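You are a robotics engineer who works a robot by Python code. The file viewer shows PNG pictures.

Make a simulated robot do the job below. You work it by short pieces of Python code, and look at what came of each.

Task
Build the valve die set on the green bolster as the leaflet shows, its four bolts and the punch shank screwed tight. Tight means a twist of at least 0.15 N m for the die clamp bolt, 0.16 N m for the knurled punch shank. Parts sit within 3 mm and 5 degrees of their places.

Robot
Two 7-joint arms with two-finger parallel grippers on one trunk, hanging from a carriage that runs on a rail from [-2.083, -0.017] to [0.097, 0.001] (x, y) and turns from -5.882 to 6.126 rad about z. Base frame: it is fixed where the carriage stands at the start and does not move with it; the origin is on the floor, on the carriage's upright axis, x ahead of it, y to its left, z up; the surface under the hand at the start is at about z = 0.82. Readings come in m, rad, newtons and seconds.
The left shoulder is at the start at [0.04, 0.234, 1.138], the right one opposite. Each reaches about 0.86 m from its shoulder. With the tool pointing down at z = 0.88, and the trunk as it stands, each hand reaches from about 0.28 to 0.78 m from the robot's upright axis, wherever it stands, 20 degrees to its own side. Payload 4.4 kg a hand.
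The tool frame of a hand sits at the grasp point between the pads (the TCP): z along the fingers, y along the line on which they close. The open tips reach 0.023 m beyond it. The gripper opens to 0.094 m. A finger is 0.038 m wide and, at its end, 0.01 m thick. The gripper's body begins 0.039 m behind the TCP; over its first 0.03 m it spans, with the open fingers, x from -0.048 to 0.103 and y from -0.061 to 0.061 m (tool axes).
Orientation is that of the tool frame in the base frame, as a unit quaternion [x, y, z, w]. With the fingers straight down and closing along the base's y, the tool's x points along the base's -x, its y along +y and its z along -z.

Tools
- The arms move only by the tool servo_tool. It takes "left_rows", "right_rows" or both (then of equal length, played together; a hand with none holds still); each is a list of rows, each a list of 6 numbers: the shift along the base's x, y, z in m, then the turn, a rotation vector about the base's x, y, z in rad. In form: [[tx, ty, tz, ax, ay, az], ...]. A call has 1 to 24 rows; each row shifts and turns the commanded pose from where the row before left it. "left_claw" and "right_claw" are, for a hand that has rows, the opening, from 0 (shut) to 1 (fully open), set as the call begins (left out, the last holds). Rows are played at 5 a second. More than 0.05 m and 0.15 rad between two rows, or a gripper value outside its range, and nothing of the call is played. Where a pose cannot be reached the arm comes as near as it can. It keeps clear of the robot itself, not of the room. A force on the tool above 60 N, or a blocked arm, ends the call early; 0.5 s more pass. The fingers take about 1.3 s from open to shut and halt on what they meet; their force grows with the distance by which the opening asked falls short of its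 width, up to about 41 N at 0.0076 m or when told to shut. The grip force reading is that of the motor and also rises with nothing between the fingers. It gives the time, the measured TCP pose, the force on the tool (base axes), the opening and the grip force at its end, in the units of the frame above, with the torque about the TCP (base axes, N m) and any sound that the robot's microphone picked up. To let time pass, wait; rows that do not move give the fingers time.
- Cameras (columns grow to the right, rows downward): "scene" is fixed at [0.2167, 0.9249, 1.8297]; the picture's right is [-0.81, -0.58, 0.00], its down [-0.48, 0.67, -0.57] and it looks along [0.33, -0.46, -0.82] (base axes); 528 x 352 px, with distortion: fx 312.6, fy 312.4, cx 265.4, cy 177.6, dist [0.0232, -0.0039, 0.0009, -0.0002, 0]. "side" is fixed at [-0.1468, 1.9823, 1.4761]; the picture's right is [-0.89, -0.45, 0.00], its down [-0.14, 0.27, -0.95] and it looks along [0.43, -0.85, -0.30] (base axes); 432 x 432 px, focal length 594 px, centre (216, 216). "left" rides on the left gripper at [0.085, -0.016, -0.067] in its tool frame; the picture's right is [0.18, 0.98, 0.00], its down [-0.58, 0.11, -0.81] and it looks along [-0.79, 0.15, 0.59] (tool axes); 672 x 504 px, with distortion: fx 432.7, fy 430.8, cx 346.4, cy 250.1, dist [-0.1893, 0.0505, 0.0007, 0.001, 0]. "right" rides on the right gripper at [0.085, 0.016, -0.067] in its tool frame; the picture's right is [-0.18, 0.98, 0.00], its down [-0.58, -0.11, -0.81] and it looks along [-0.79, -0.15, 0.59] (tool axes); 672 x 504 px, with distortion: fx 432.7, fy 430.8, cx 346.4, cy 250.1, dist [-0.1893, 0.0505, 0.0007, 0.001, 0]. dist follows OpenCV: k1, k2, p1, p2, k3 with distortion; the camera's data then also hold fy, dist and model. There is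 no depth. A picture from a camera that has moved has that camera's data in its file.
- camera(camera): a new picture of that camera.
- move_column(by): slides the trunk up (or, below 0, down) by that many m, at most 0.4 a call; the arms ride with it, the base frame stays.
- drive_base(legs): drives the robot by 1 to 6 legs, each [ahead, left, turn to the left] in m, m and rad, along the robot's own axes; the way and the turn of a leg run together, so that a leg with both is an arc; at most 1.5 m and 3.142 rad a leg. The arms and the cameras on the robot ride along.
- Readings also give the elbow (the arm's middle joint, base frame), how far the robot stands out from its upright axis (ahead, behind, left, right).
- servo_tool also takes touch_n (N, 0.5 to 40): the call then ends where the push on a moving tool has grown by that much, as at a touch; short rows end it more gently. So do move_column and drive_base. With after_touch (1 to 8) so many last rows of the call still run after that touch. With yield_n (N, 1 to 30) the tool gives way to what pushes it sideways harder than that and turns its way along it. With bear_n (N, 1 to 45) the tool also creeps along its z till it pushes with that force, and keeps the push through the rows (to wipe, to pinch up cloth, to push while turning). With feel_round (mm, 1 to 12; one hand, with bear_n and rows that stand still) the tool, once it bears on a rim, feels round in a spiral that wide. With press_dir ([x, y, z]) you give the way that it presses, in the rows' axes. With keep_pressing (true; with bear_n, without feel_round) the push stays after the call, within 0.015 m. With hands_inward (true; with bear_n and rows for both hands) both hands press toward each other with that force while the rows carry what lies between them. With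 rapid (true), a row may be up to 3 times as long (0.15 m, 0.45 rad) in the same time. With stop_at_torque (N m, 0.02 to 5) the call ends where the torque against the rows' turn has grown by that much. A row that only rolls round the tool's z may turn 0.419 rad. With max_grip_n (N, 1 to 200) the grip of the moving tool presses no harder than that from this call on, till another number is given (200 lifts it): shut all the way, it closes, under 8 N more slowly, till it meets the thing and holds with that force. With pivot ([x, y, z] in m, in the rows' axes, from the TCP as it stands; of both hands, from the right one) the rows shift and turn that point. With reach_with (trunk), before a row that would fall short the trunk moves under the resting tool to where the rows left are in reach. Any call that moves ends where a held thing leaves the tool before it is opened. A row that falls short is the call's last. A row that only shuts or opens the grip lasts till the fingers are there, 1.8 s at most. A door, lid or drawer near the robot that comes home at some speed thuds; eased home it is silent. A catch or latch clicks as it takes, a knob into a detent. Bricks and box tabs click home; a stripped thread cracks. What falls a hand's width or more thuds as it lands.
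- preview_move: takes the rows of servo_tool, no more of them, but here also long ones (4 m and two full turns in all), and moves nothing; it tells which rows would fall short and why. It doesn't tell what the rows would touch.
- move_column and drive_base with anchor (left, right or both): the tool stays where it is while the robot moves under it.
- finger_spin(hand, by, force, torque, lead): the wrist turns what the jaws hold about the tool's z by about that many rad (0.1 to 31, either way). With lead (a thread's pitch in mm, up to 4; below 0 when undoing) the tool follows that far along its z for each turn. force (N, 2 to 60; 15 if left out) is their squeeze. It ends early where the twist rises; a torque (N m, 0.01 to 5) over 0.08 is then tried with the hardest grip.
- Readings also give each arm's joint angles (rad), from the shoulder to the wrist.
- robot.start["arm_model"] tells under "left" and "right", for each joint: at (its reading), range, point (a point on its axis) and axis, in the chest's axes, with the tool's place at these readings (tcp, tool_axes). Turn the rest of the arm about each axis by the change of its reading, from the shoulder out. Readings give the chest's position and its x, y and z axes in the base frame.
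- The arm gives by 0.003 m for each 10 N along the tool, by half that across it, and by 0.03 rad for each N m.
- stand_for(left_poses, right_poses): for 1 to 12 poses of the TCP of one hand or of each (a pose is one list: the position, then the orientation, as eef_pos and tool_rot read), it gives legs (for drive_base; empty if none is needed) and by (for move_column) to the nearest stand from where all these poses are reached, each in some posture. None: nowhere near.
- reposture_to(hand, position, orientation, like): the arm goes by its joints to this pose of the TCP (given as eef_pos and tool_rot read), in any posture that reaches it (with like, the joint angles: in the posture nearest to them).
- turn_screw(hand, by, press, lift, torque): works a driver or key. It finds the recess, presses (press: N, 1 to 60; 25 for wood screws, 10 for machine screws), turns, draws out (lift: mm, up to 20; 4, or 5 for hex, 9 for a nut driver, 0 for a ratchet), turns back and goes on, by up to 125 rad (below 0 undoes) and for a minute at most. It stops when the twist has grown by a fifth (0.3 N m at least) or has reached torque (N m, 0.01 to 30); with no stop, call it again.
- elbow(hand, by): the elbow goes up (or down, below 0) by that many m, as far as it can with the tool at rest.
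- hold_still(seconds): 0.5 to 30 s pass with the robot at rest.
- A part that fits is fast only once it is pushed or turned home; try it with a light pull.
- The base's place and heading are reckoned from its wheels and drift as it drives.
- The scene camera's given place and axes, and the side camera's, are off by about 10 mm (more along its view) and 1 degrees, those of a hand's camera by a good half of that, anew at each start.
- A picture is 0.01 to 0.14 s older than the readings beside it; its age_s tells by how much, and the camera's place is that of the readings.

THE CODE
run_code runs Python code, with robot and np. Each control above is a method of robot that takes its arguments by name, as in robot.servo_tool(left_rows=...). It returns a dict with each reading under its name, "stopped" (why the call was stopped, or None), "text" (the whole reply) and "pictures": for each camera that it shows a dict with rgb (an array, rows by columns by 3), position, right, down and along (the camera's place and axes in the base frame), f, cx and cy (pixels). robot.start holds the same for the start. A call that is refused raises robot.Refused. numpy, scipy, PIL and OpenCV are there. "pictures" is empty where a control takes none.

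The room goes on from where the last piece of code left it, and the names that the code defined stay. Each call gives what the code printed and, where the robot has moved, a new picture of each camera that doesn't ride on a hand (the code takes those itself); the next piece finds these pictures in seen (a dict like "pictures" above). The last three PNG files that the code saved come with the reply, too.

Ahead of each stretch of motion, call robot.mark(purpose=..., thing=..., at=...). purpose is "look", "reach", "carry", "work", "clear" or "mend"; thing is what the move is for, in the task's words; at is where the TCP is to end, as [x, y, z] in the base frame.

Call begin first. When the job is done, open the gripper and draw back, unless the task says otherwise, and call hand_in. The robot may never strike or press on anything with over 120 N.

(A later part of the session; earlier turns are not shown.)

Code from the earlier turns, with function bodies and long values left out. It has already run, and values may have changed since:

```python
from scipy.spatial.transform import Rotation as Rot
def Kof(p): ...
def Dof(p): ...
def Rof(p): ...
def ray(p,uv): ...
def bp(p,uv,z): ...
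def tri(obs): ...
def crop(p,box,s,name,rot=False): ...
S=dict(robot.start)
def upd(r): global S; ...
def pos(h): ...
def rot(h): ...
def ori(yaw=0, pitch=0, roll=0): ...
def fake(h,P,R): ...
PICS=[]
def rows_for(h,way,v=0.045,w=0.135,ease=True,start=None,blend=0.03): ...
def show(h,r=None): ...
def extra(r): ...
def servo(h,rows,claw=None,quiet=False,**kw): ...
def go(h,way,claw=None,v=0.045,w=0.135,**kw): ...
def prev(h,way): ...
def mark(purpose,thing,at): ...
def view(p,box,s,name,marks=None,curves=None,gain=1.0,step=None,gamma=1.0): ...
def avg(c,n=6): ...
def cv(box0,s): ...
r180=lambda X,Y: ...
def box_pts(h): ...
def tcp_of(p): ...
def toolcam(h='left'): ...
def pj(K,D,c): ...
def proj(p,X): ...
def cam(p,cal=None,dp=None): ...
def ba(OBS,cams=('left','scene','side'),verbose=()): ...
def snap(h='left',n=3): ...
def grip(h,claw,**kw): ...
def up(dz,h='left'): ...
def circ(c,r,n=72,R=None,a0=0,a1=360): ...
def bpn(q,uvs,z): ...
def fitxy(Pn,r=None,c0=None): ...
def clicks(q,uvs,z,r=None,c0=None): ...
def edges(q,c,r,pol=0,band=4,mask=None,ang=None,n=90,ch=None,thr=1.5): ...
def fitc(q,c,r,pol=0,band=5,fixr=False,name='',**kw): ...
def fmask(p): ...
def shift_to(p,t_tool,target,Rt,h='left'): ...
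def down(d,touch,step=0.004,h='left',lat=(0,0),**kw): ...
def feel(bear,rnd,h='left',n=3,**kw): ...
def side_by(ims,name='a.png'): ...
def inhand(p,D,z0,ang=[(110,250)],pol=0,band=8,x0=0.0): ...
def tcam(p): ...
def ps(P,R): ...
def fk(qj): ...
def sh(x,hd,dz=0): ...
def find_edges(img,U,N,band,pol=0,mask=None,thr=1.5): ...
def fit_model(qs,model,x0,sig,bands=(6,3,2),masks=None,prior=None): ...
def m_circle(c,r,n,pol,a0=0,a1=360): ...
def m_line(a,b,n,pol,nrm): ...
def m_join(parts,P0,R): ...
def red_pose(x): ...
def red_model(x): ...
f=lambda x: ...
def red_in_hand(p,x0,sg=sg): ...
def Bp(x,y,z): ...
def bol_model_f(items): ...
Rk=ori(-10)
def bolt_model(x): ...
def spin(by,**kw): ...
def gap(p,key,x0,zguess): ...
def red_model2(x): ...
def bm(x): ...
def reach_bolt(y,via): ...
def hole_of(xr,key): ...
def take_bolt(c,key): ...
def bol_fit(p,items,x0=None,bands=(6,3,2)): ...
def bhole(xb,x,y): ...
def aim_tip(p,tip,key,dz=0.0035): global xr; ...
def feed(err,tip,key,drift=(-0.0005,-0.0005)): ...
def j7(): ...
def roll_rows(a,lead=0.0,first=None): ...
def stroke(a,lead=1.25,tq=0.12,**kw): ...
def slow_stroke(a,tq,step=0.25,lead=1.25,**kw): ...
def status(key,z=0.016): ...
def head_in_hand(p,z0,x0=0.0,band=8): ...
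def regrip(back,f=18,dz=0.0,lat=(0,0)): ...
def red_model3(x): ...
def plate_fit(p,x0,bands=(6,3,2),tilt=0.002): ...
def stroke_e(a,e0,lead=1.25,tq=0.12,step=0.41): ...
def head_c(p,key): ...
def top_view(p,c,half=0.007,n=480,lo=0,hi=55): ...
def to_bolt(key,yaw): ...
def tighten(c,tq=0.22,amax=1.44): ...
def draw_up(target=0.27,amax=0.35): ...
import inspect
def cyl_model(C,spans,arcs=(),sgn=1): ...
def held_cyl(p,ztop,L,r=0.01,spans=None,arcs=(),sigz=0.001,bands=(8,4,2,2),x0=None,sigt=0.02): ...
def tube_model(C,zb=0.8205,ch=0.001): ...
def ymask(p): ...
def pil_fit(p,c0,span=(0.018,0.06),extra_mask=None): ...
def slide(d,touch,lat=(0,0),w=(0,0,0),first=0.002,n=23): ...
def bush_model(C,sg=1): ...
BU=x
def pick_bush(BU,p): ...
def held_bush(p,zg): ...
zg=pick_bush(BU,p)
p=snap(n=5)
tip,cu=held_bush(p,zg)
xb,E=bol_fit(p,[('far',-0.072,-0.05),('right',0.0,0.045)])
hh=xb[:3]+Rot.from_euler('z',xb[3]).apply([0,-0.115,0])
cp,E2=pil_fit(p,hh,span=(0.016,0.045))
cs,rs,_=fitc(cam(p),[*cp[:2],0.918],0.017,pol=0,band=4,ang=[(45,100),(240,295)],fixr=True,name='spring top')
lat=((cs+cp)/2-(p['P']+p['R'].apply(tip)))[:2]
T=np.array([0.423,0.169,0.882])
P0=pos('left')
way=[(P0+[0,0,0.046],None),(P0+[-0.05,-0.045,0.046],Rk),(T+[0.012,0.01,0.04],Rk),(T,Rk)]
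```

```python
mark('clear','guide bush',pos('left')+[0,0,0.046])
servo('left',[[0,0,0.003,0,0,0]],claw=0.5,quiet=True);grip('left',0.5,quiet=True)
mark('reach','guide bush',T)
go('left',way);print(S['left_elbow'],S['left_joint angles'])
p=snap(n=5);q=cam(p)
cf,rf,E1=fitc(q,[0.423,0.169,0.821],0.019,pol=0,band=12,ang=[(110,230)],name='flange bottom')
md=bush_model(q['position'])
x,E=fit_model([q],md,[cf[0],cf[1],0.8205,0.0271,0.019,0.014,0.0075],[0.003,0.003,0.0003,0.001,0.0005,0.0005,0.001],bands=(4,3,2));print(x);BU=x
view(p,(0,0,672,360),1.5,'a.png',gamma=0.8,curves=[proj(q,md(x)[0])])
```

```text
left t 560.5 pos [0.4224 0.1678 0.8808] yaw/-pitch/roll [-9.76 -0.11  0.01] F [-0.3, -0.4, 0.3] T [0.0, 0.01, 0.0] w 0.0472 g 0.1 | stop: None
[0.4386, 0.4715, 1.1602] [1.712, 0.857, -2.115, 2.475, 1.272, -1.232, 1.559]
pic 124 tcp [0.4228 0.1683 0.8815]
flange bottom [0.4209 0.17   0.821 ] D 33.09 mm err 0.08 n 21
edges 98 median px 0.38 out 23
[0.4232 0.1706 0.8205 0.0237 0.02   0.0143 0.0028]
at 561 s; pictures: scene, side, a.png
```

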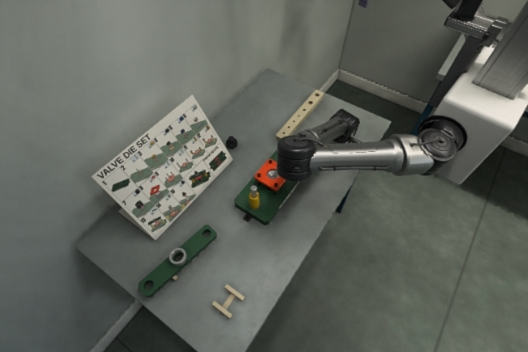

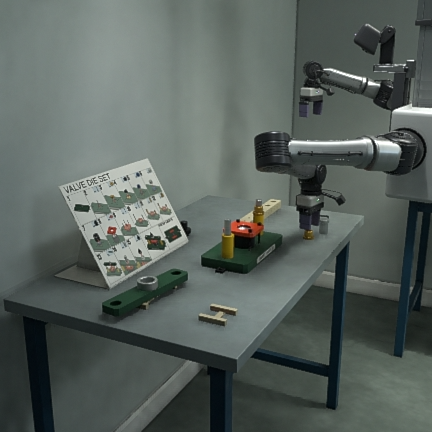

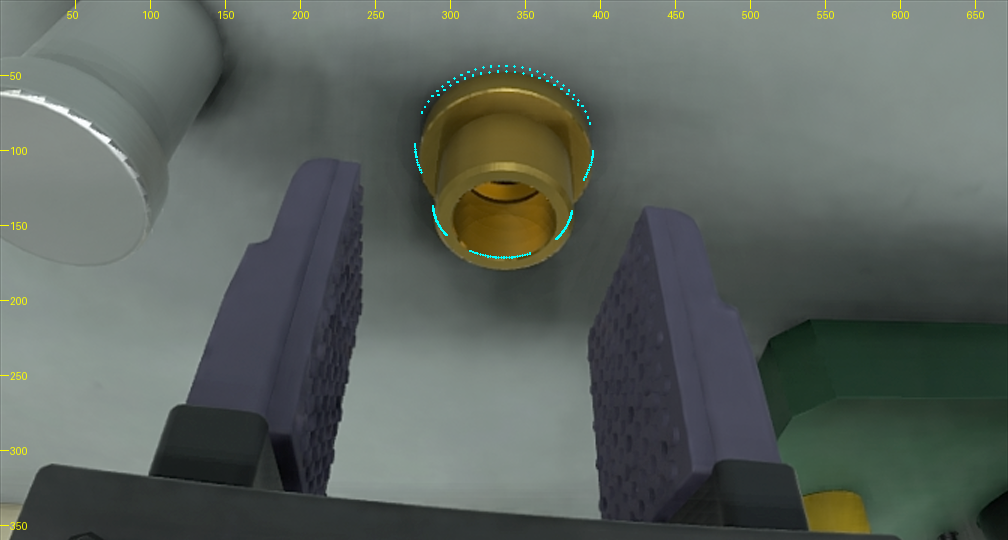

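```python
x,E=fit_model([q],md,[0.424,0.1708,0.8205,0.0271,0.019,0.014,0.0075],[0.003,0.003,0.0005,0.0002,0.0001,0.0001,0.0002],bands=(4,3,2));print(x);BU=x
ct,rt,E2=fitc(q,[0.3945,0.096,0.868],0.018,pol=0,band=10,ang=[(-60,90)],name='punch top')
view(p,(0,0,450,220),2.2,'a.png',gamma=0.8,curves=[proj(q,md(x)[0]),E2])
```

```text
edges 140 median px 0.1 out 1
[0.4233 0.1709 0.8207 0.0273 0.019  0.014  0.0075]
punch top [0.3959 0.0949 0.868 ] D 36.61 mm err 0.06 n 35
at 561 s; pictures: a.png
```

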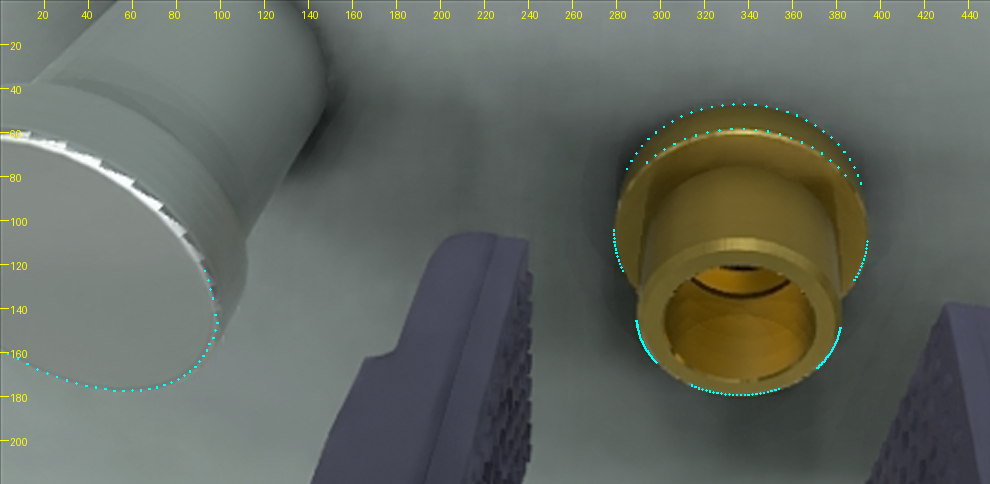

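```python
zg=pick_bush(BU,p)
T=np.array([0.5537,0.520,zg-0.8205+0.9655+0.007]);mark('carry','guide bush',[0.5537,0.52,zg-0.8205+0.919])
P0=pos('left')
go('left',[(P0+[0,0,0.025],None),((0.44,0.205,0.94),Rk),((0.475,0.31,1.005),Rk),(T+[-0.015,-0.04,0.012],Rk),(T,Rk)]);print(S['left_elbow'])
p=snap(n=5)
tip,cu=held_bush(p,zg)
xb,E=bol_fit(p,[('far',0.045,0.06),('left',0.0,0.045)]);hh=xb[:3]+Rot.from_euler('z',xb[3]).apply([0,0.115,0]);print(hh)
cp,E2=pil_fit(p,hh,span=(0.016,0.045))
cs,rs,E3=fitc(cam(p),[*cp[:2],0.918],0.017,pol=0,band=4,ang=[(45,100),(240,295)],fixr=True,name='spring top')
print('foot',p['P']+p['R'].apply(tip))
view(p,(100,0,672,300),1.75,'a.png',curves=cu+[E,E2,E3])
```

```text
left t 561.3 pos [0.4223 0.1715 0.8537] yaw/-pitch/roll [-9.76 -0.12 -0.1 ] F [1.2, 0.9, 0.9] T [-0.01, 0.0, -0.02] w 0.0472 g 0.0 | stop: None
left t 562.3 pos [0.4222 0.1715 0.8538] yaw/-pitch/roll [-10.21  -0.11   0.01] F [0.9, -0.5, 0.1] T [-0.01, -0.01, -0.01] w 0.0267 g 41.0 | stop: None
left t 565.1 pos [0.5545 0.5192 1.0066] yaw/-pitch/roll [-9.98  0.09 -0.24] F [0.0, -0.3, -2.8] T [-0.03, 0.0, 0.04] w 0.0267 g 41.3 | stop: None
[0.2406, 0.5976, 1.1488]
pic 125 tcp [0.5548 0.5192 1.0072]
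edges 79 median px 0.19 out 3
bush foot in tool [ 0.     -0.      0.0341]
edges 30 median px 0.03 out 0
bolster [0.5542 0.4051 0.8508] 0.428879364132566
[0.5533 0.5201 0.8508]
edges 16 median px 0.01 out 0
pillar [0.5532 0.5202 0.9655]
spring top [0.5539 0.5205 0.918 ] D 34.00 mm err 0.01 n 28
foot [0.5547 0.5191 0.9731]
at 565 s; pictures: scene, side, a.png
```

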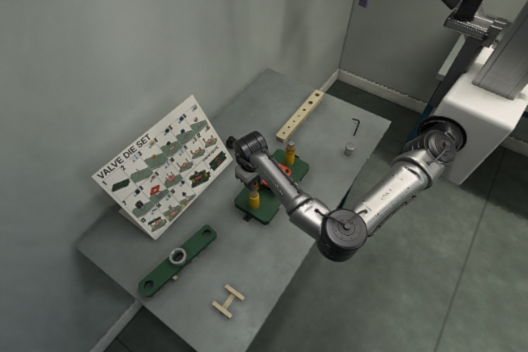

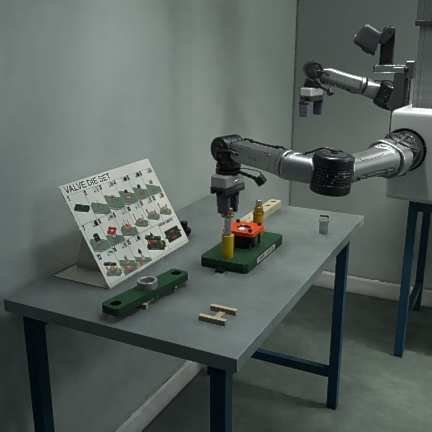

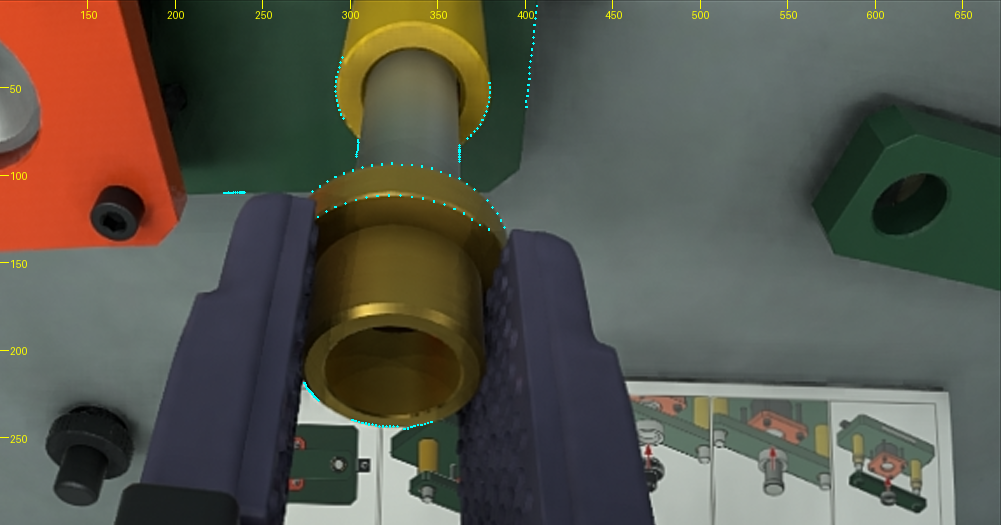

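```python
lat=((cs+cp)/2-(p['P']+p['R'].apply(tip)))[:2];print(lat);assert np.linalg.norm(lat)<0.003
r=slide(0.9731-0.919+0.003,12,lat=lat,n=11)
print('foot z',pos('left')[2]-tip[2],S['left_elbow'])
p=snap(n=5);sc=avg('scene');sd=avg('side')
view(p,(400,0,672,300),3.5,'a.png',gamma=0.8)
view(sc,(125,210,255,330),7,'b.png',gamma=0.8)
view(sd,(90,255,210,335),8,'c.png',gamma=0.8)
```

```text
[-0.0011  0.0013]
left t 567.9 pos [0.5546 0.5216 0.9527] yaw/-pitch/roll [-9.87  0.08 -0.35] F [-2.7, -2.5, 7.9] T [-0.09, 0.1, 0.02] w 0.0267 g 41.4 | stop: None
foot z 0.9186180806189757 [0.2371, 0.5946, 1.14]
pic 126 tcp [0.5544 0.521  0.9527]
at 568 s; pictures: scene, side, a.png, b.png, c.png
```

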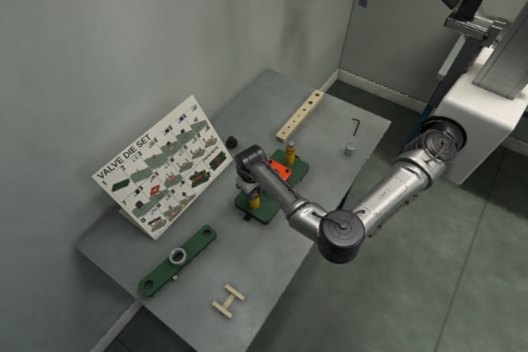

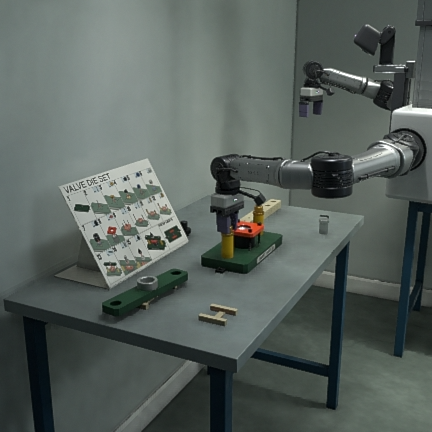

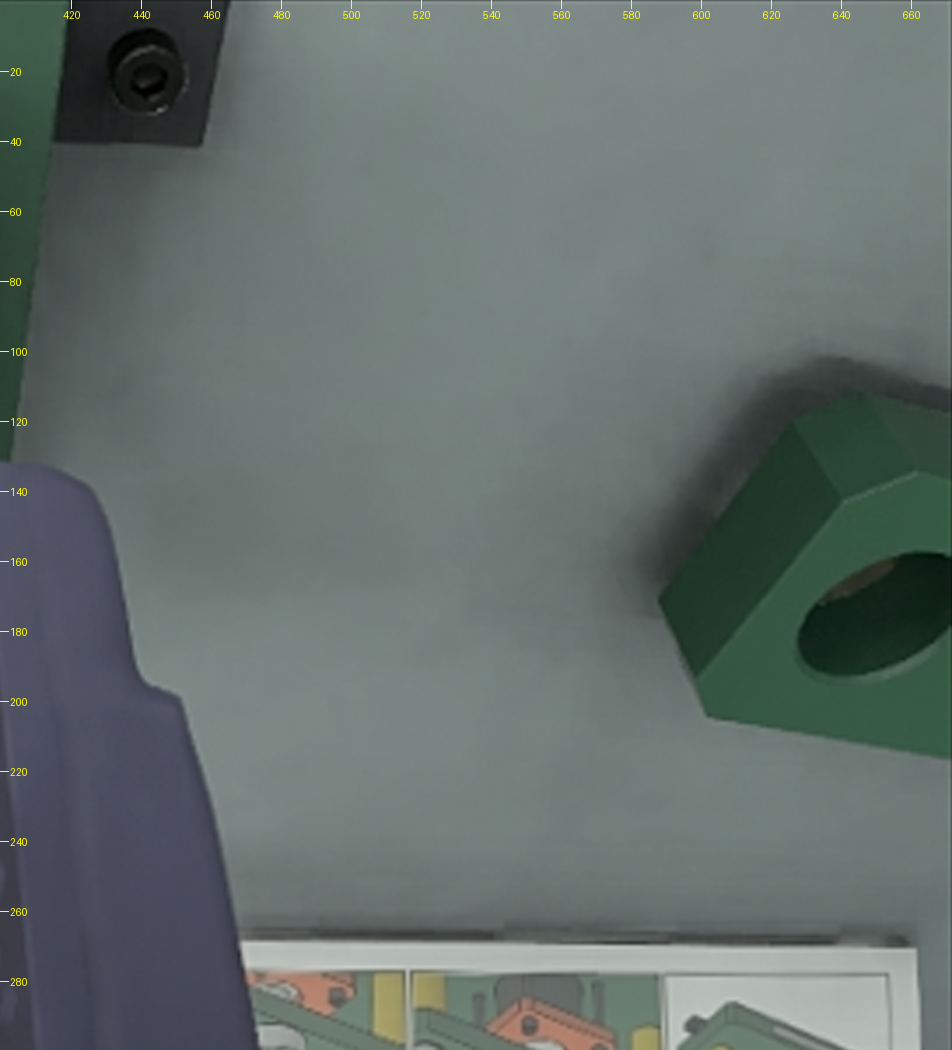

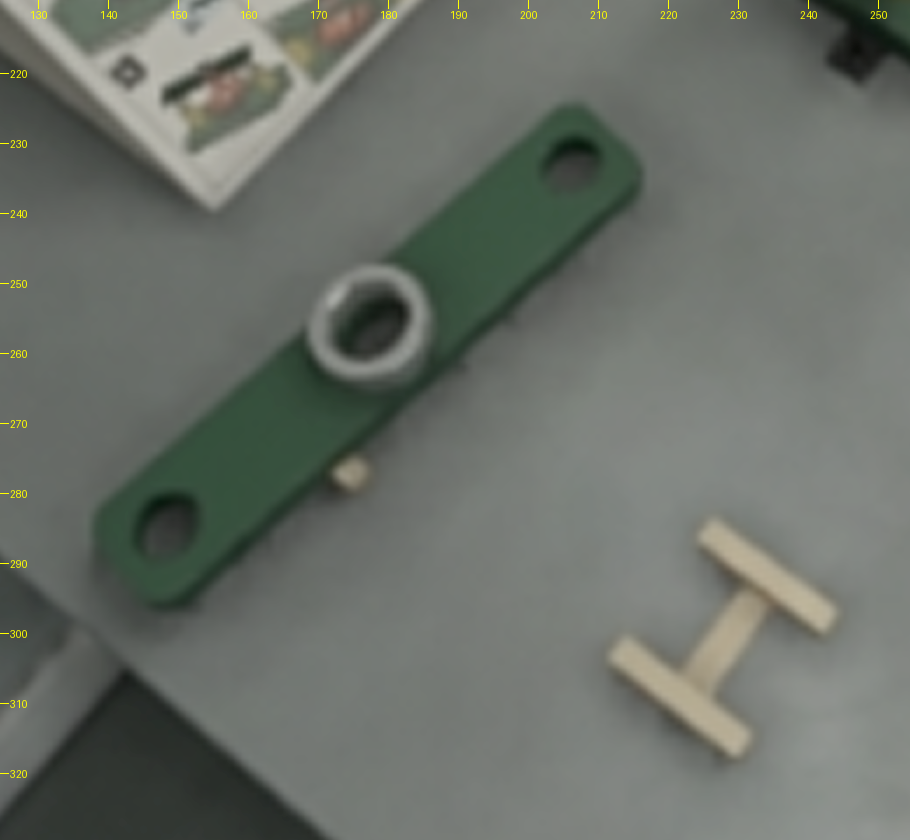

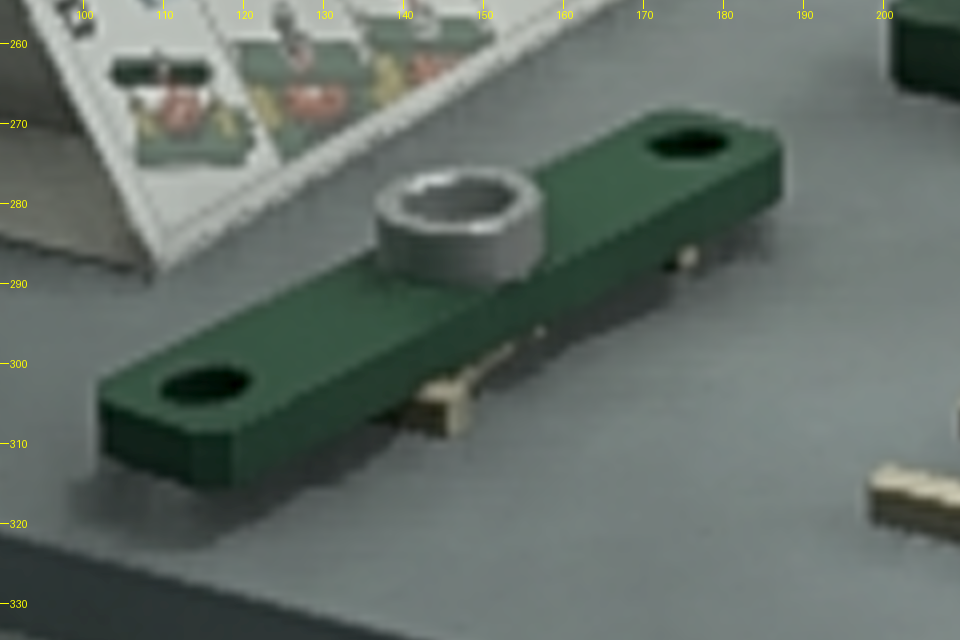

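```python
def tp_model(x,items):
    # x: cx,cy,ztop,yaw,halfwidth,halflen,rboss,hboss,thick
    parts=[];hw,hl=x[4],x[5]
    for it in items:
        if it=='hR': parts.append(m_circle([0,-0.115,-0.0005],0.0148,30,0))
        if it=='hL': parts.append(m_circle([0,0.115,-0.0005],0.0148,30,0))
        if it=='boss': parts.append(m_circle([0,0,x[7]],x[6],40,0))
        if it[0]=='far': parts.append(m_line([hw,it[1],0],[hw,it[2],0],25,0,[1,0,0]))
        if it[0]=='near': parts.append(m_line([-hw,it[1],0],[-hw,it[2],0],25,0,[-1,0,0]))
        if it[0]=='nearb': parts.append(m_line([-hw,it[1],-x[8]],[-hw,it[2],-x[8]],25,0,[-1,0,0]))
        if it=='endR': parts.append(m_line([-hw+0.01,-hl,0],[hw-0.01,-hl,0],20,0,[0,-1,0]))
        if it=='endRb': parts.append(m_line([-hw+0.01,-hl,-x[8]],[hw-0.01,-hl,-x[8]],20,0,[0,-1,0]))
        if it=='endL': parts.append(m_line([-hw+0.01,hl,0],[hw-0.01,hl,0],20,0,[0,1,0]))
    return m_join(parts,x[:3],Rot.from_euler('z',x[3]))
# corner points seen from two heights
A=PICS[125];B=PICS[126]
view(A,(550,40,672,180),7,'a.png',gamma=0.7)
view(PICS[116],(550,70,672,210),7,'b.png',gamma=0.7)
for th in(26,30,34,38,42):
    print(th,end=' ');prev('left',[((0.56,0.54,1.02),ori(-30)),((0.62,0.75,0.98),ori(-98,-th)),((0.636,0.815,0.862),ori(-98,-th))])
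print(robot.start['arm_model']['left'])
```

```text
26 left hand would fall short: row 3 (row 3: the arm is stretched; short by 0.012 m and 0.0 rad; the last pose is in reach with the trunk moved by -0.05 m; with reach_with the robot looks for a place from which the rows are in reach)
30 every row is in reach
34 every row is in reach
38 every row is in reach
42 every row is in reach
{'at': [1.43117, 1.05313, -1.01526, 2.15007, 1.7572, -1.97013, 1.11614], 'range': [[-1.15192, 2.96706], [-0.40143, 2.56563], [-2.56563, 2.56563], [0.03491, 2.51327], [-2.86234, 2.86234], [-2.00713, 2.00713], [-3.00197, 3.00197]], 'point': [[0.04, 0.1614, 0.0], [0.04, 0.2344, 0.0], [0.0951, 0.332, -0.0077], [0.2487, 0.5466, -0.0126], [0.3174, 0.476, 0.0332], [0.4071, 0.2928, 0.1193], [0.4071, 0.2928, 0.0643]], 'axis': [[0.0, -1.0, 0.0], [0.1391, 0.0, 0.9903], [-0.49, -0.869, 0.0689], [0.3357, -0.261, -0.9051], [-0.4049, 0.8276, -0.3888], [-0.898, -0.44, -0.0013], [-0.0012, -0.0005, 1.0]], 'slides': [False, False, False, False, False, False, False], 'tcp': [0.4073, 0.2929, -0.0427], 'tool_axes': [[-1.0, -0.0009, -0.0012], [-0.0009, 1.0, 0.0005], [0.0012, 0.0005, -1.0]]}
at 568 s; pictures: scene, side, a.png, b.png
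```

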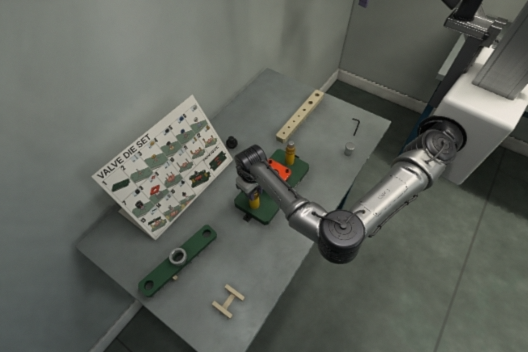

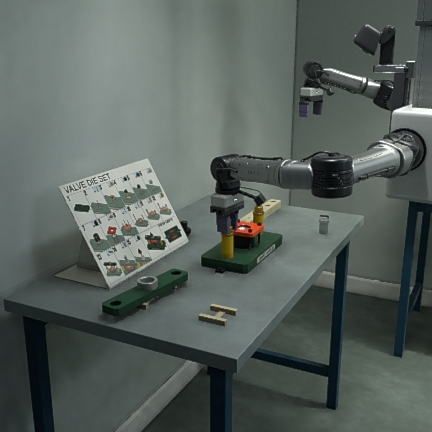

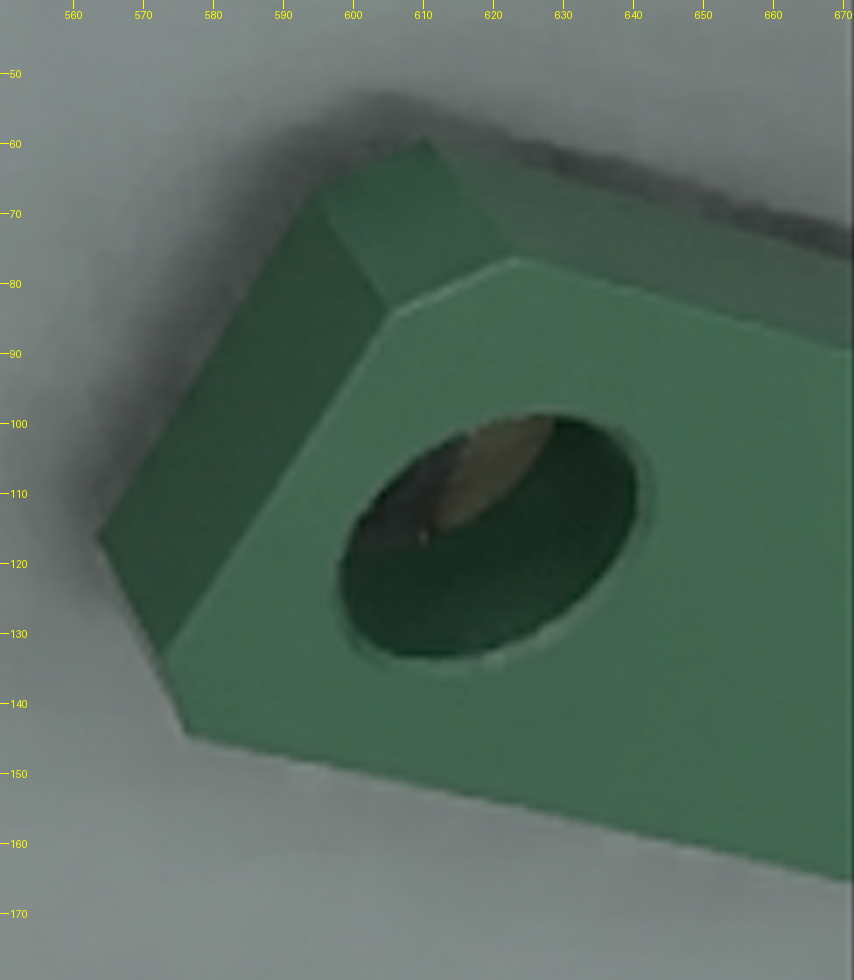

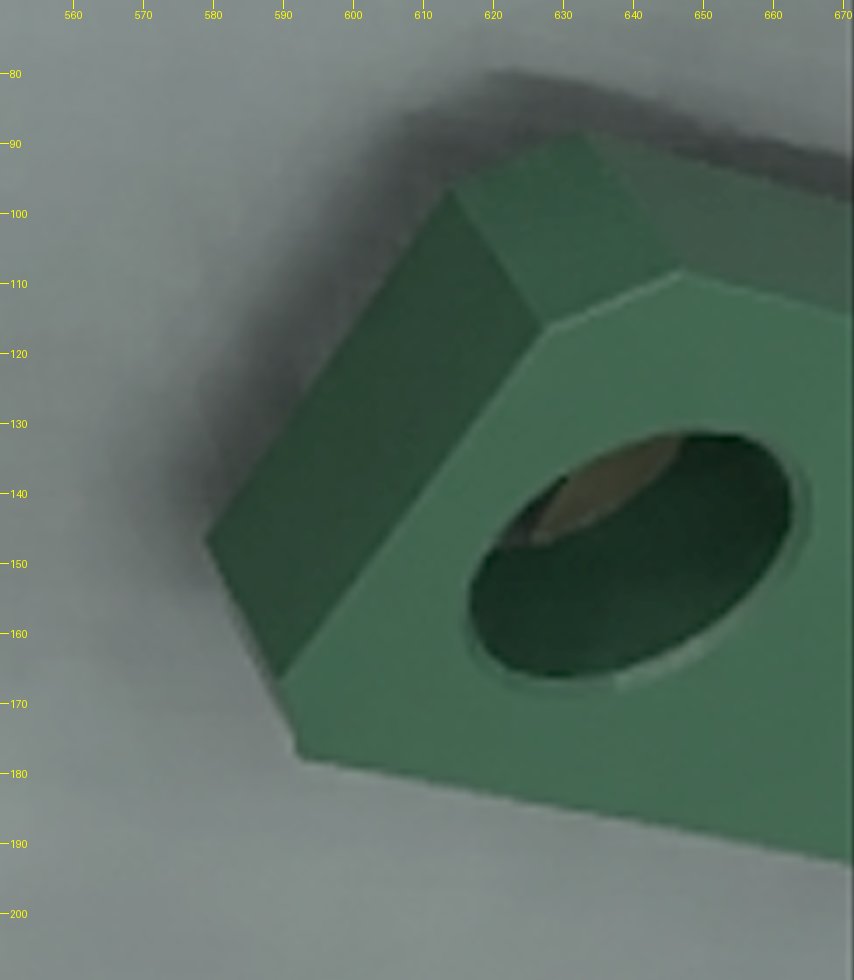

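```python
qa,qb=cam(PICS[125]),cam(PICS[116]);qc=cam(PICS[126])
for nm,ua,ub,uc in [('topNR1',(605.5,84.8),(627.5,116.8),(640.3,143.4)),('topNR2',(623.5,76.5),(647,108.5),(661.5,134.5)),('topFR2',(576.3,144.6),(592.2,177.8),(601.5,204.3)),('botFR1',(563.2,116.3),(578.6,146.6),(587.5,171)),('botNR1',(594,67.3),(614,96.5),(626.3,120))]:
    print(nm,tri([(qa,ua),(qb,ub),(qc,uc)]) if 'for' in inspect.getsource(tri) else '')
```

```text
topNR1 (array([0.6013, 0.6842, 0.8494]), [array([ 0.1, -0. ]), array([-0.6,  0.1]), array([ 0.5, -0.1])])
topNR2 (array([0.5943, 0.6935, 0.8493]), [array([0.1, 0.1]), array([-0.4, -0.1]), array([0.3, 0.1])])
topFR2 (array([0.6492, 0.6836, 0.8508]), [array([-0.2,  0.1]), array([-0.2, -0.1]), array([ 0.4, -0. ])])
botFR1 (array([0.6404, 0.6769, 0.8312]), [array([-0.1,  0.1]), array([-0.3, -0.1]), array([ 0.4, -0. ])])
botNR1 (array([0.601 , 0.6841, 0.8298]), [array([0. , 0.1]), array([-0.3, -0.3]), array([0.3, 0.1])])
at 568 s; pictures: none, as the robot has not moved
```

```python
x0=[0.636,0.815,0.8505,np.radians(-8),0.028,0.14,0.027,0.02,0.02]
md=lambda x:tp_model(x,['hR',('far',-0.13,-0.085),('near',-0.13,-0.10),('nearb',-0.13,-0.10),'endR','endRb'])
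# start so that the near end matches
Rz=Rot.from_euler('z',x0[3]);endc=(np.array([0.6013,0.6842,0.85])+np.array([0.6404,0.6769,0.85]))/2;print(endc)
x0[3]=np.radians(-9.5);x0[:2]=(endc+Rot.from_euler('z',x0[3]).apply([0,0.14,0]))[:2]
x,E=fit_model([qa,qb,qc],md,x0,[0.004,0.004,0.001,0.03,0.002,0.002,1e-4,1e-4,0.001],bands=(5,3,2));print(x,np.degrees(x[3]));TP=x
qs=cam(sc);md2=lambda x:tp_model(x,['hR','hL','boss',('far',-0.13,0.13),('near',-0.13,0.13),'endL','endR'])
view(PICS[125],(550,40,672,180),5,'a.png',gamma=0.7,curves=[proj(qa,md(x)[0])])
view(sc,(125,210,225,310),8,'b.png',gamma=0.8,curves=[proj(qs,md2(x)[0])])
view(sd,(90,255,210,335),8,'c.png',gamma=0.8,curves=[proj(cam(sd),md2(x)[0])])
```

```text
[0.6208 0.6805 0.85  ]
edges 372 median px 0.2 out 1
[ 0.6417  0.8196  0.8495 -0.1476  0.0287  0.1404  0.027   0.02    0.0198] -8.457791191288617
at 568 s; pictures: a.png, b.png, c.png
```

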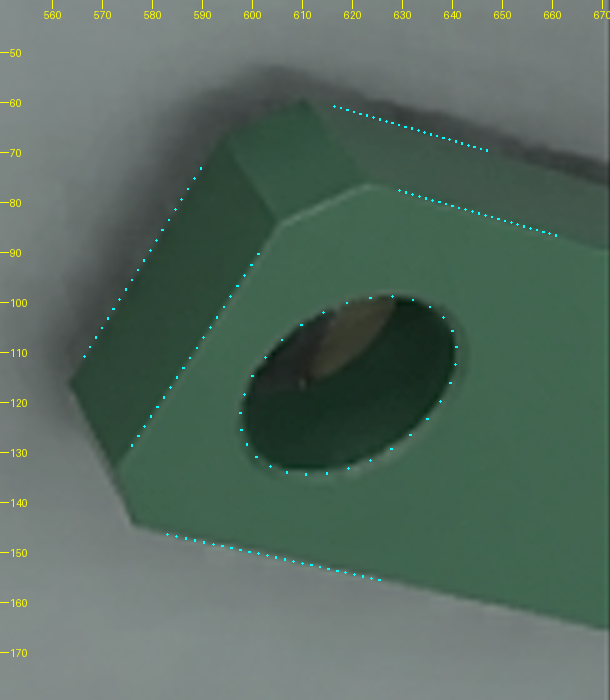

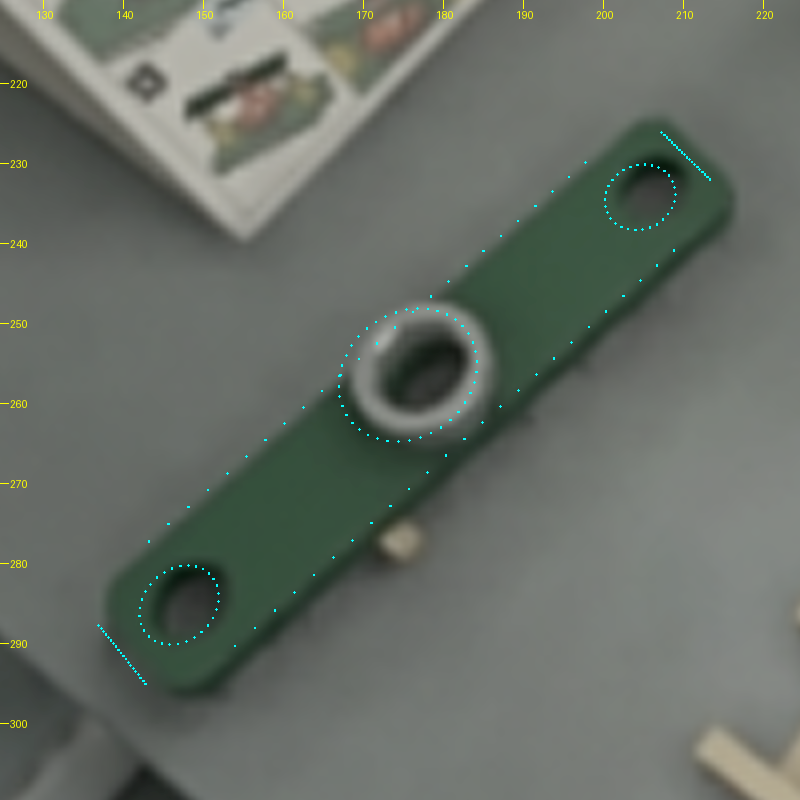

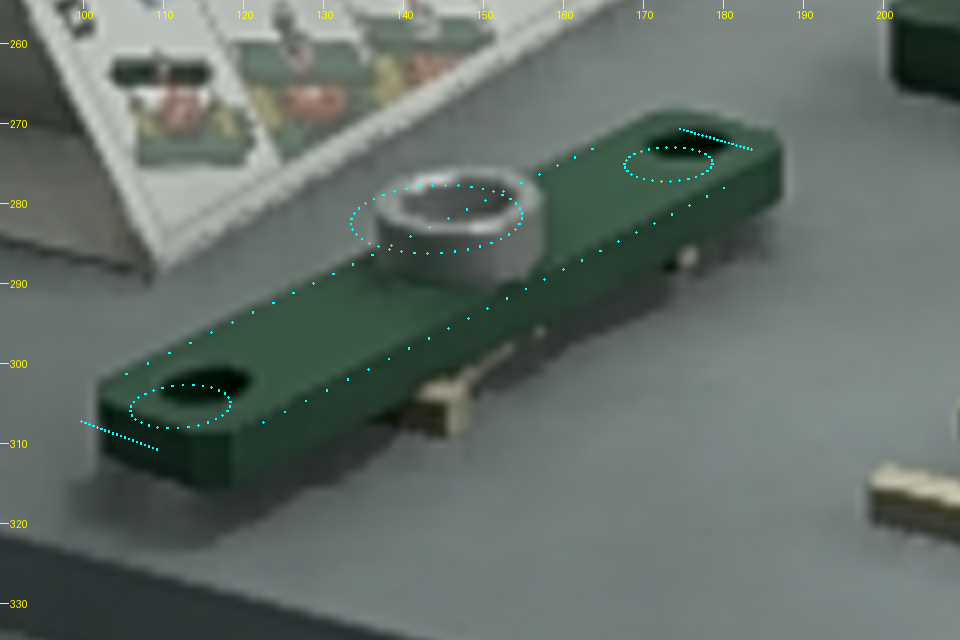

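```python
TH=33
Rp=ori(-98.3,-TH)
T=np.array([0.636,0.808,0.905]);P0=pos('left')
way=[(P0+[0,0,0.048],None),((0.575,0.60,1.01),ori(-40,-8)),((0.625,0.77,0.955),Rp),(T,Rp)]
prev('left',way+[((0.637,0.815,0.861),Rp)])
mark('clear','guide bush',pos('left')+[0,0,0.048])
servo('left',[[0,0,0.003,0,0,0]],claw=0.85,quiet=True);grip('left',0.85,quiet=True)
mark('reach','top plate',T)
go('left',way);print(S['left_elbow'],S['left_joint angles'],S['chest position'])
p=snap(n=5);q=cam(p)
x=[0.637,0.817,0.853,np.radians(-8.3),0.028,0.14,0.027,0.02,0.02]
view(p,(0,0,672,360),1.5,'a.png',gamma=0.8,curves=[proj(q,md2(x)[0])])
```

```text
every row is in reach
left t 572.9 pos [0.6352 0.8094 0.904 ] yaw/-pitch/roll [-98.48  32.8    0.21] F [-0.2, -0.4, 0.5] T [0.01, 0.0, 0.02] w 0.08 g 0.0 | stop: None
[0.3572, 0.545, 1.1194] [1.531, 1.152, -1.998, 0.616, 1.412, -0.991, -1.993] [0.0937, -0.0001, 1.1387]
pic 127 tcp [0.6355 0.8098 0.9046]
at 573 s; pictures: scene, side, a.png
```

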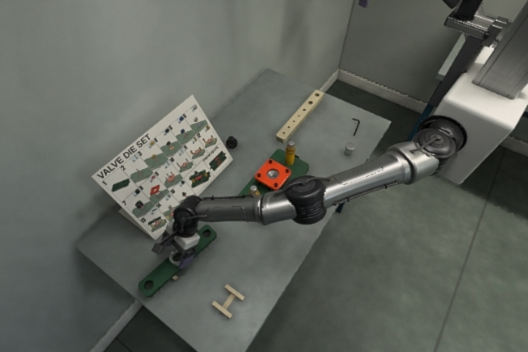

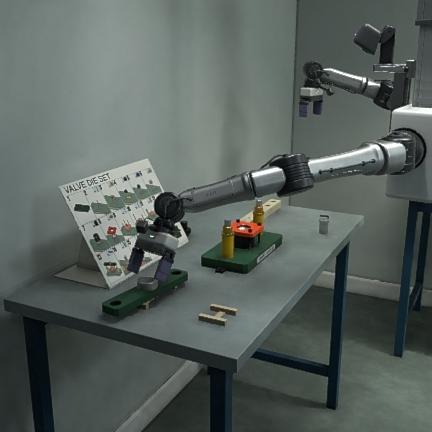

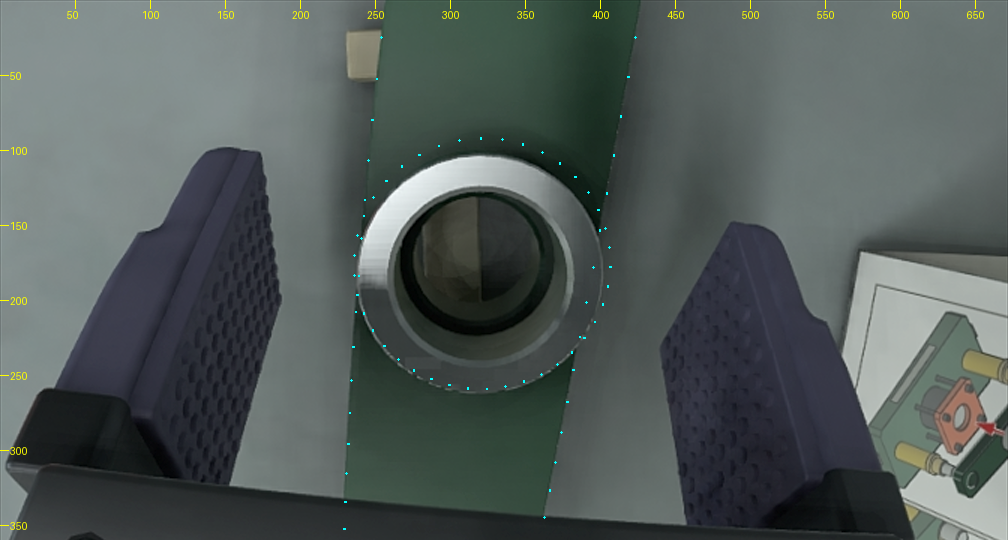

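```python
def palm_mask(p):
    m=fmask(p).copy();u=np.arange(672)[None,:];v=np.arange(504)[:,None];m|=(v>300+u*0.085);return m
md3=lambda x:tp_model(x,['hR',('far',-0.13,-0.085),('near',-0.13,-0.10),('nearb',-0.13,-0.10),'endR','endRb','boss',('far',0.02,0.08),('near',0.02,0.05),('far',-0.07,-0.02),('near',-0.07,-0.02)])
cb,rb,Eb=fitc(q,[0.637,0.8155,0.873],0.026,pol=0,band=6,name='boss')
x,E=fit_model([qa,qb,qc],md,TP,[0.004,0.004,0.001,0.03,0.002,0.002,1e-4,1e-4,0.001],bands=(2,))
for z in(0.851,0.853,0.855):
    md4=lambda x:tp_model(x,['boss',('far',0.02,0.08),('near',0.02,0.05),('far',-0.07,-0.02),('near',-0.07,-0.02)])
    x,E=fit_model([q],md4,[cb[0],cb[1],z,np.radians(-8.3),0.028,0.14,rb,0.02,0.02],[0.003,0.003,1e-5,0.02,0.002,1e-4,0.002,1e-5,1e-5],bands=(5,3,2),masks=[palm_mask(p)]);print(x,np.degrees(x[3]))
    hRw=x[:3]+Rot.from_euler('z',x[3]).apply([0,-0.115,0]);print('  hole R from here',hRw,'from pic125 at this z',fitc(qa,[0.622,0.703,z-0.0005],0.0145,pol=1,band=6,name='')[0])
view(p,(200,60,450,300),4,'a.png',gamma=0.7,curves=[E[0]])
```

```text
boss [0.6365 0.8148 0.873 ] D 51.77 mm err 0.12 n 88
edges 372 median px 0.2 out 1
edges 128 median px 0.2 out 20
[ 0.6363  0.8143  0.851  -0.1479  0.0284  0.14    0.0263  0.02    0.02  ] -8.473073601462586
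 [0.6234 0.7045 0.8505] D 29.01 mm err 0.01 n 90
  hole R from here [0.6194 0.7006 0.851 ] from pic125 at this z [0.6234 0.7045 0.8505]
edges 127 median px 0.2 out 19
[ 0.6362  0.8148  0.853  -0.1479  0.028   0.14    0.0259  0.02    0.02  ] -8.474486075228034
 [0.622  0.7029 0.8525] D 28.76 mm err 0.01 n 90
  hole R from here [0.6193 0.701  0.853 ] from pic125 at this z [0.622  0.7029 0.8525]
edges 126 median px 0.21 out 19
[ 0.6362  0.8153  0.855  -0.1478  0.0276  0.14    0.0255  0.02    0.02  ] -8.471153527400675
 [0.6206 0.7012 0.8545] D 28.49 mm err 0.01 n 90
  hole R from here [0.6192 0.7015 0.855 ] from pic125 at this z [0.6206 0.7012 0.8545]
at 573 s; pictures: a.png
```

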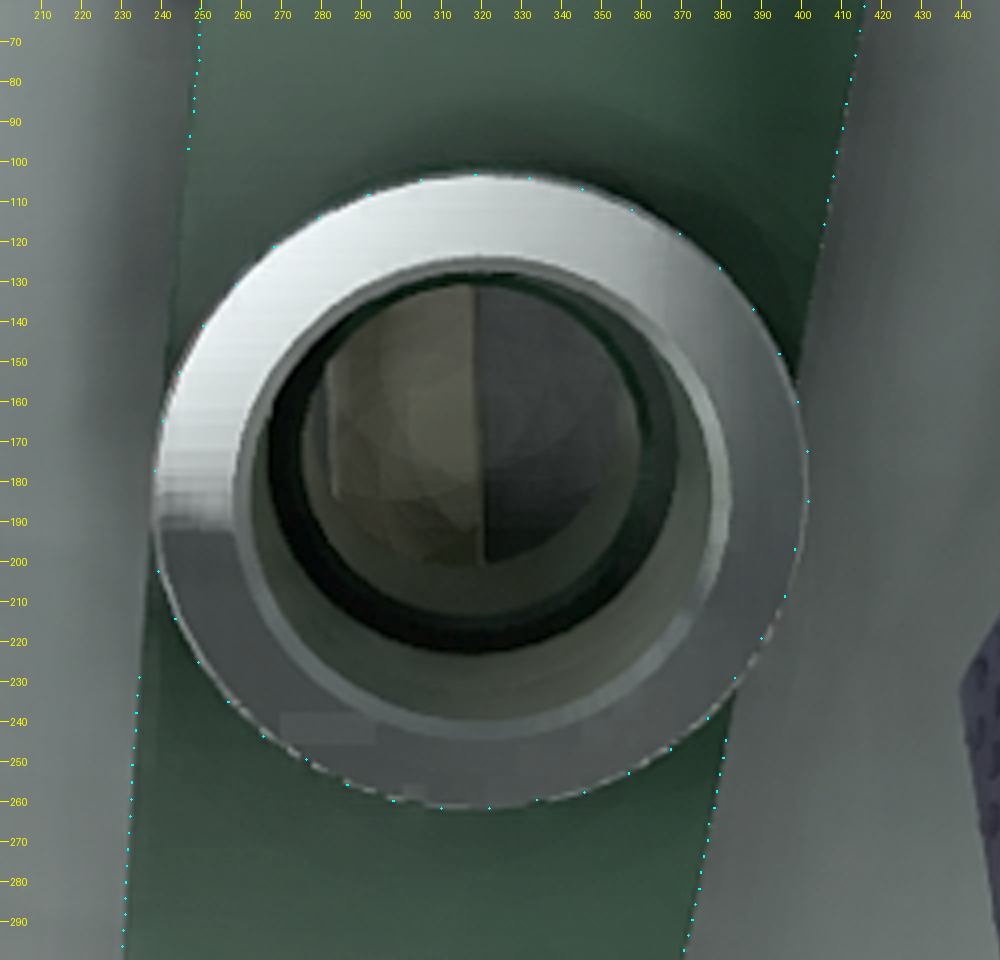

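```python
Rp=ori(-98.47,-TH);ax=Rot.from_euler('z',-8.47,degrees=True).apply([0,1,0])
G=np.array([0.6362,0.815,0.861])-0.002*ax;mark('reach','top plate',G)
go('left',[(G+(pos('left')-p['P']),Rp)],v=0.018,w=0.1,touch_n=15);print(S['left_elbow'],S['left_joint angles'],S['chest position'])
p=snap(n=5);q=cam(p)
x,E=fit_model([q],md4,[0.6362,0.815,0.853,np.radians(-8.47),0.028,0.14,0.026,0.02,0.02],[0.003,0.003,0.003,0.02,1e-5,1e-4,0.001,0.001,1e-5],bands=(8,4,2),masks=[palm_mask(p)]);print(x,np.degrees(x[3]))
view(p,(0,0,672,360),1.5,'a.png',gamma=0.8,curves=[E[0]])
```

```text
left t 575.0 pos [0.6354 0.8098 0.8617] yaw/-pitch/roll [-98.58  33.21  -0.1 ] F [-0.1, -0.3, 0.0] T [-0.02, -0.01, 0.02] w 0.08 g 0.0 | stop: None
[0.3764, 0.5306, 1.0903] [1.379, 1.082, -1.953, 0.483, 1.485, -0.915, -2.026] [0.0939, -0.0003, 1.1387]
pic 128 tcp [0.6352 0.81   0.861 ]
edges 81 median px 0.15 out 8
[ 0.636   0.8145  0.853  -0.1466  0.028   0.14    0.0254  0.0215  0.02  ] -8.40162943005321
at 575 s; pictures: scene, side, a.png
```

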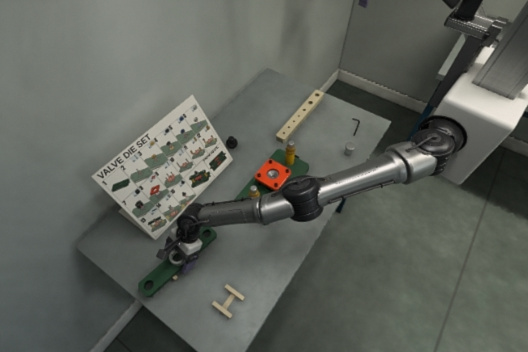

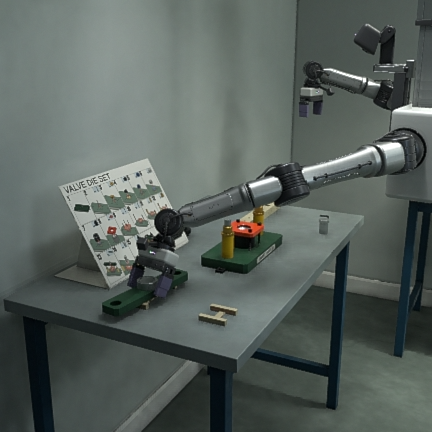

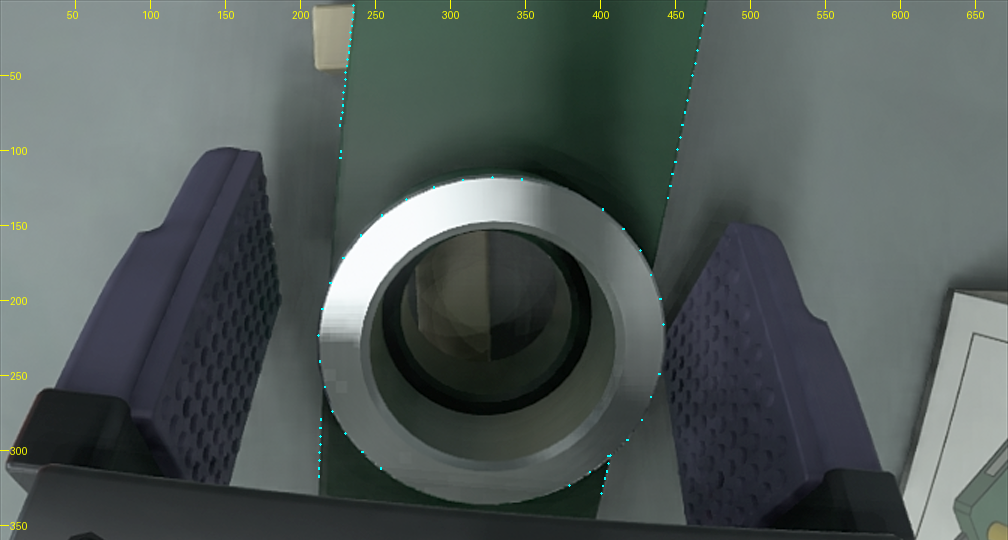

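```python
tc=tcam(p)
def onplane(uv,y):
    d=ray(tc,uv);return tc['position']+d*(y-tc['position'][1])/d[1]
view(p,(60,80,220,340),4,'a.png',gamma=0.6)
for uv in[(173,101),(180,140),(187,195),(182,225),(156,320),(103,275),(125,215)]: print(uv,onplane(uv,-0.040))
```

```text
(173, 101) [ 0.0207 -0.04    0.0195]
(180, 140) [ 0.007  -0.04    0.0212]
(187, 195) [-0.0141 -0.04    0.0206]
(182, 225) [-0.018  -0.04    0.0122]
(156, 320) [-0.0178 -0.04   -0.0192]
(103, 275) [ 0.0203 -0.04   -0.0294]
(125, 215) [ 0.0205 -0.04   -0.0162]
at 575 s; pictures: a.png
```

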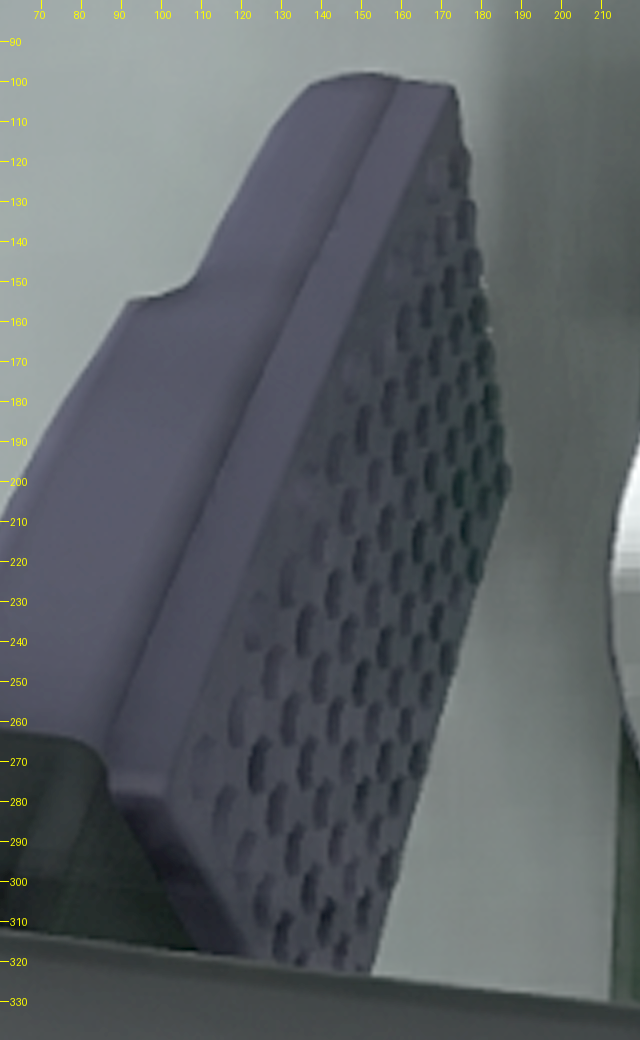

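```python
d=np.array([0.6360,0.8145,0.860])-0.002*ax-p['P'];print(d)
servo('left',[[*d,0,0,0],[0]*6],claw=0.68)
grip('left',0)
pG=snap(n=3)
mark('carry','top plate',[0.554,0.403,0.954])
r=servo('left',[[0,0,0.004,0,0,0],[0,0,0.008,0,0,0],[0,0,0.010,0,0,0],[0,0,0.006,0,0,0]]);print(S['left_elbow'],S['chest position'])
p=snap(n=5)
view(p,(0,0,672,360),1.5,'a.png',gamma=0.8)
sd=avg('side');view(sd,(90,225,210,335),8,'c.png',gamma=0.8)
```

```text
[ 0.0005  0.0025 -0.001 ]
left t 575.6 pos [0.6358 0.8138 0.8601] yaw/-pitch/roll [-98.58  33.21  -0.1 ] F [0.1, 0.1, -0.1] T [0.02, -0.01, 0.01] w 0.0641 g 0.1 | stop: None
left t 576.7 pos [0.6353 0.814  0.8601] yaw/-pitch/roll [-98.51  33.11  -0.16] F [0.7, -0.8, 0.6] T [-0.02, 0.02, 0.05] w 0.0561 g 40.7 | stop: None
pic 129 tcp [0.6355 0.813  0.8599]
left t 578.1 pos [0.6328 0.809  0.8853] yaw/-pitch/roll [-98.58  32.77  -0.16] F [-0.4, -0.2, -22.8] T [-0.07, 0.01, 0.02] w 0.0561 g 41.2 | stop: None
[0.3668, 0.5375, 1.1044] [0.0924, -0.0014, 1.1387]
pic 130 tcp [0.6333 0.8091 0.8856]
at 578 s; pictures: scene, side, a.png, c.png
```

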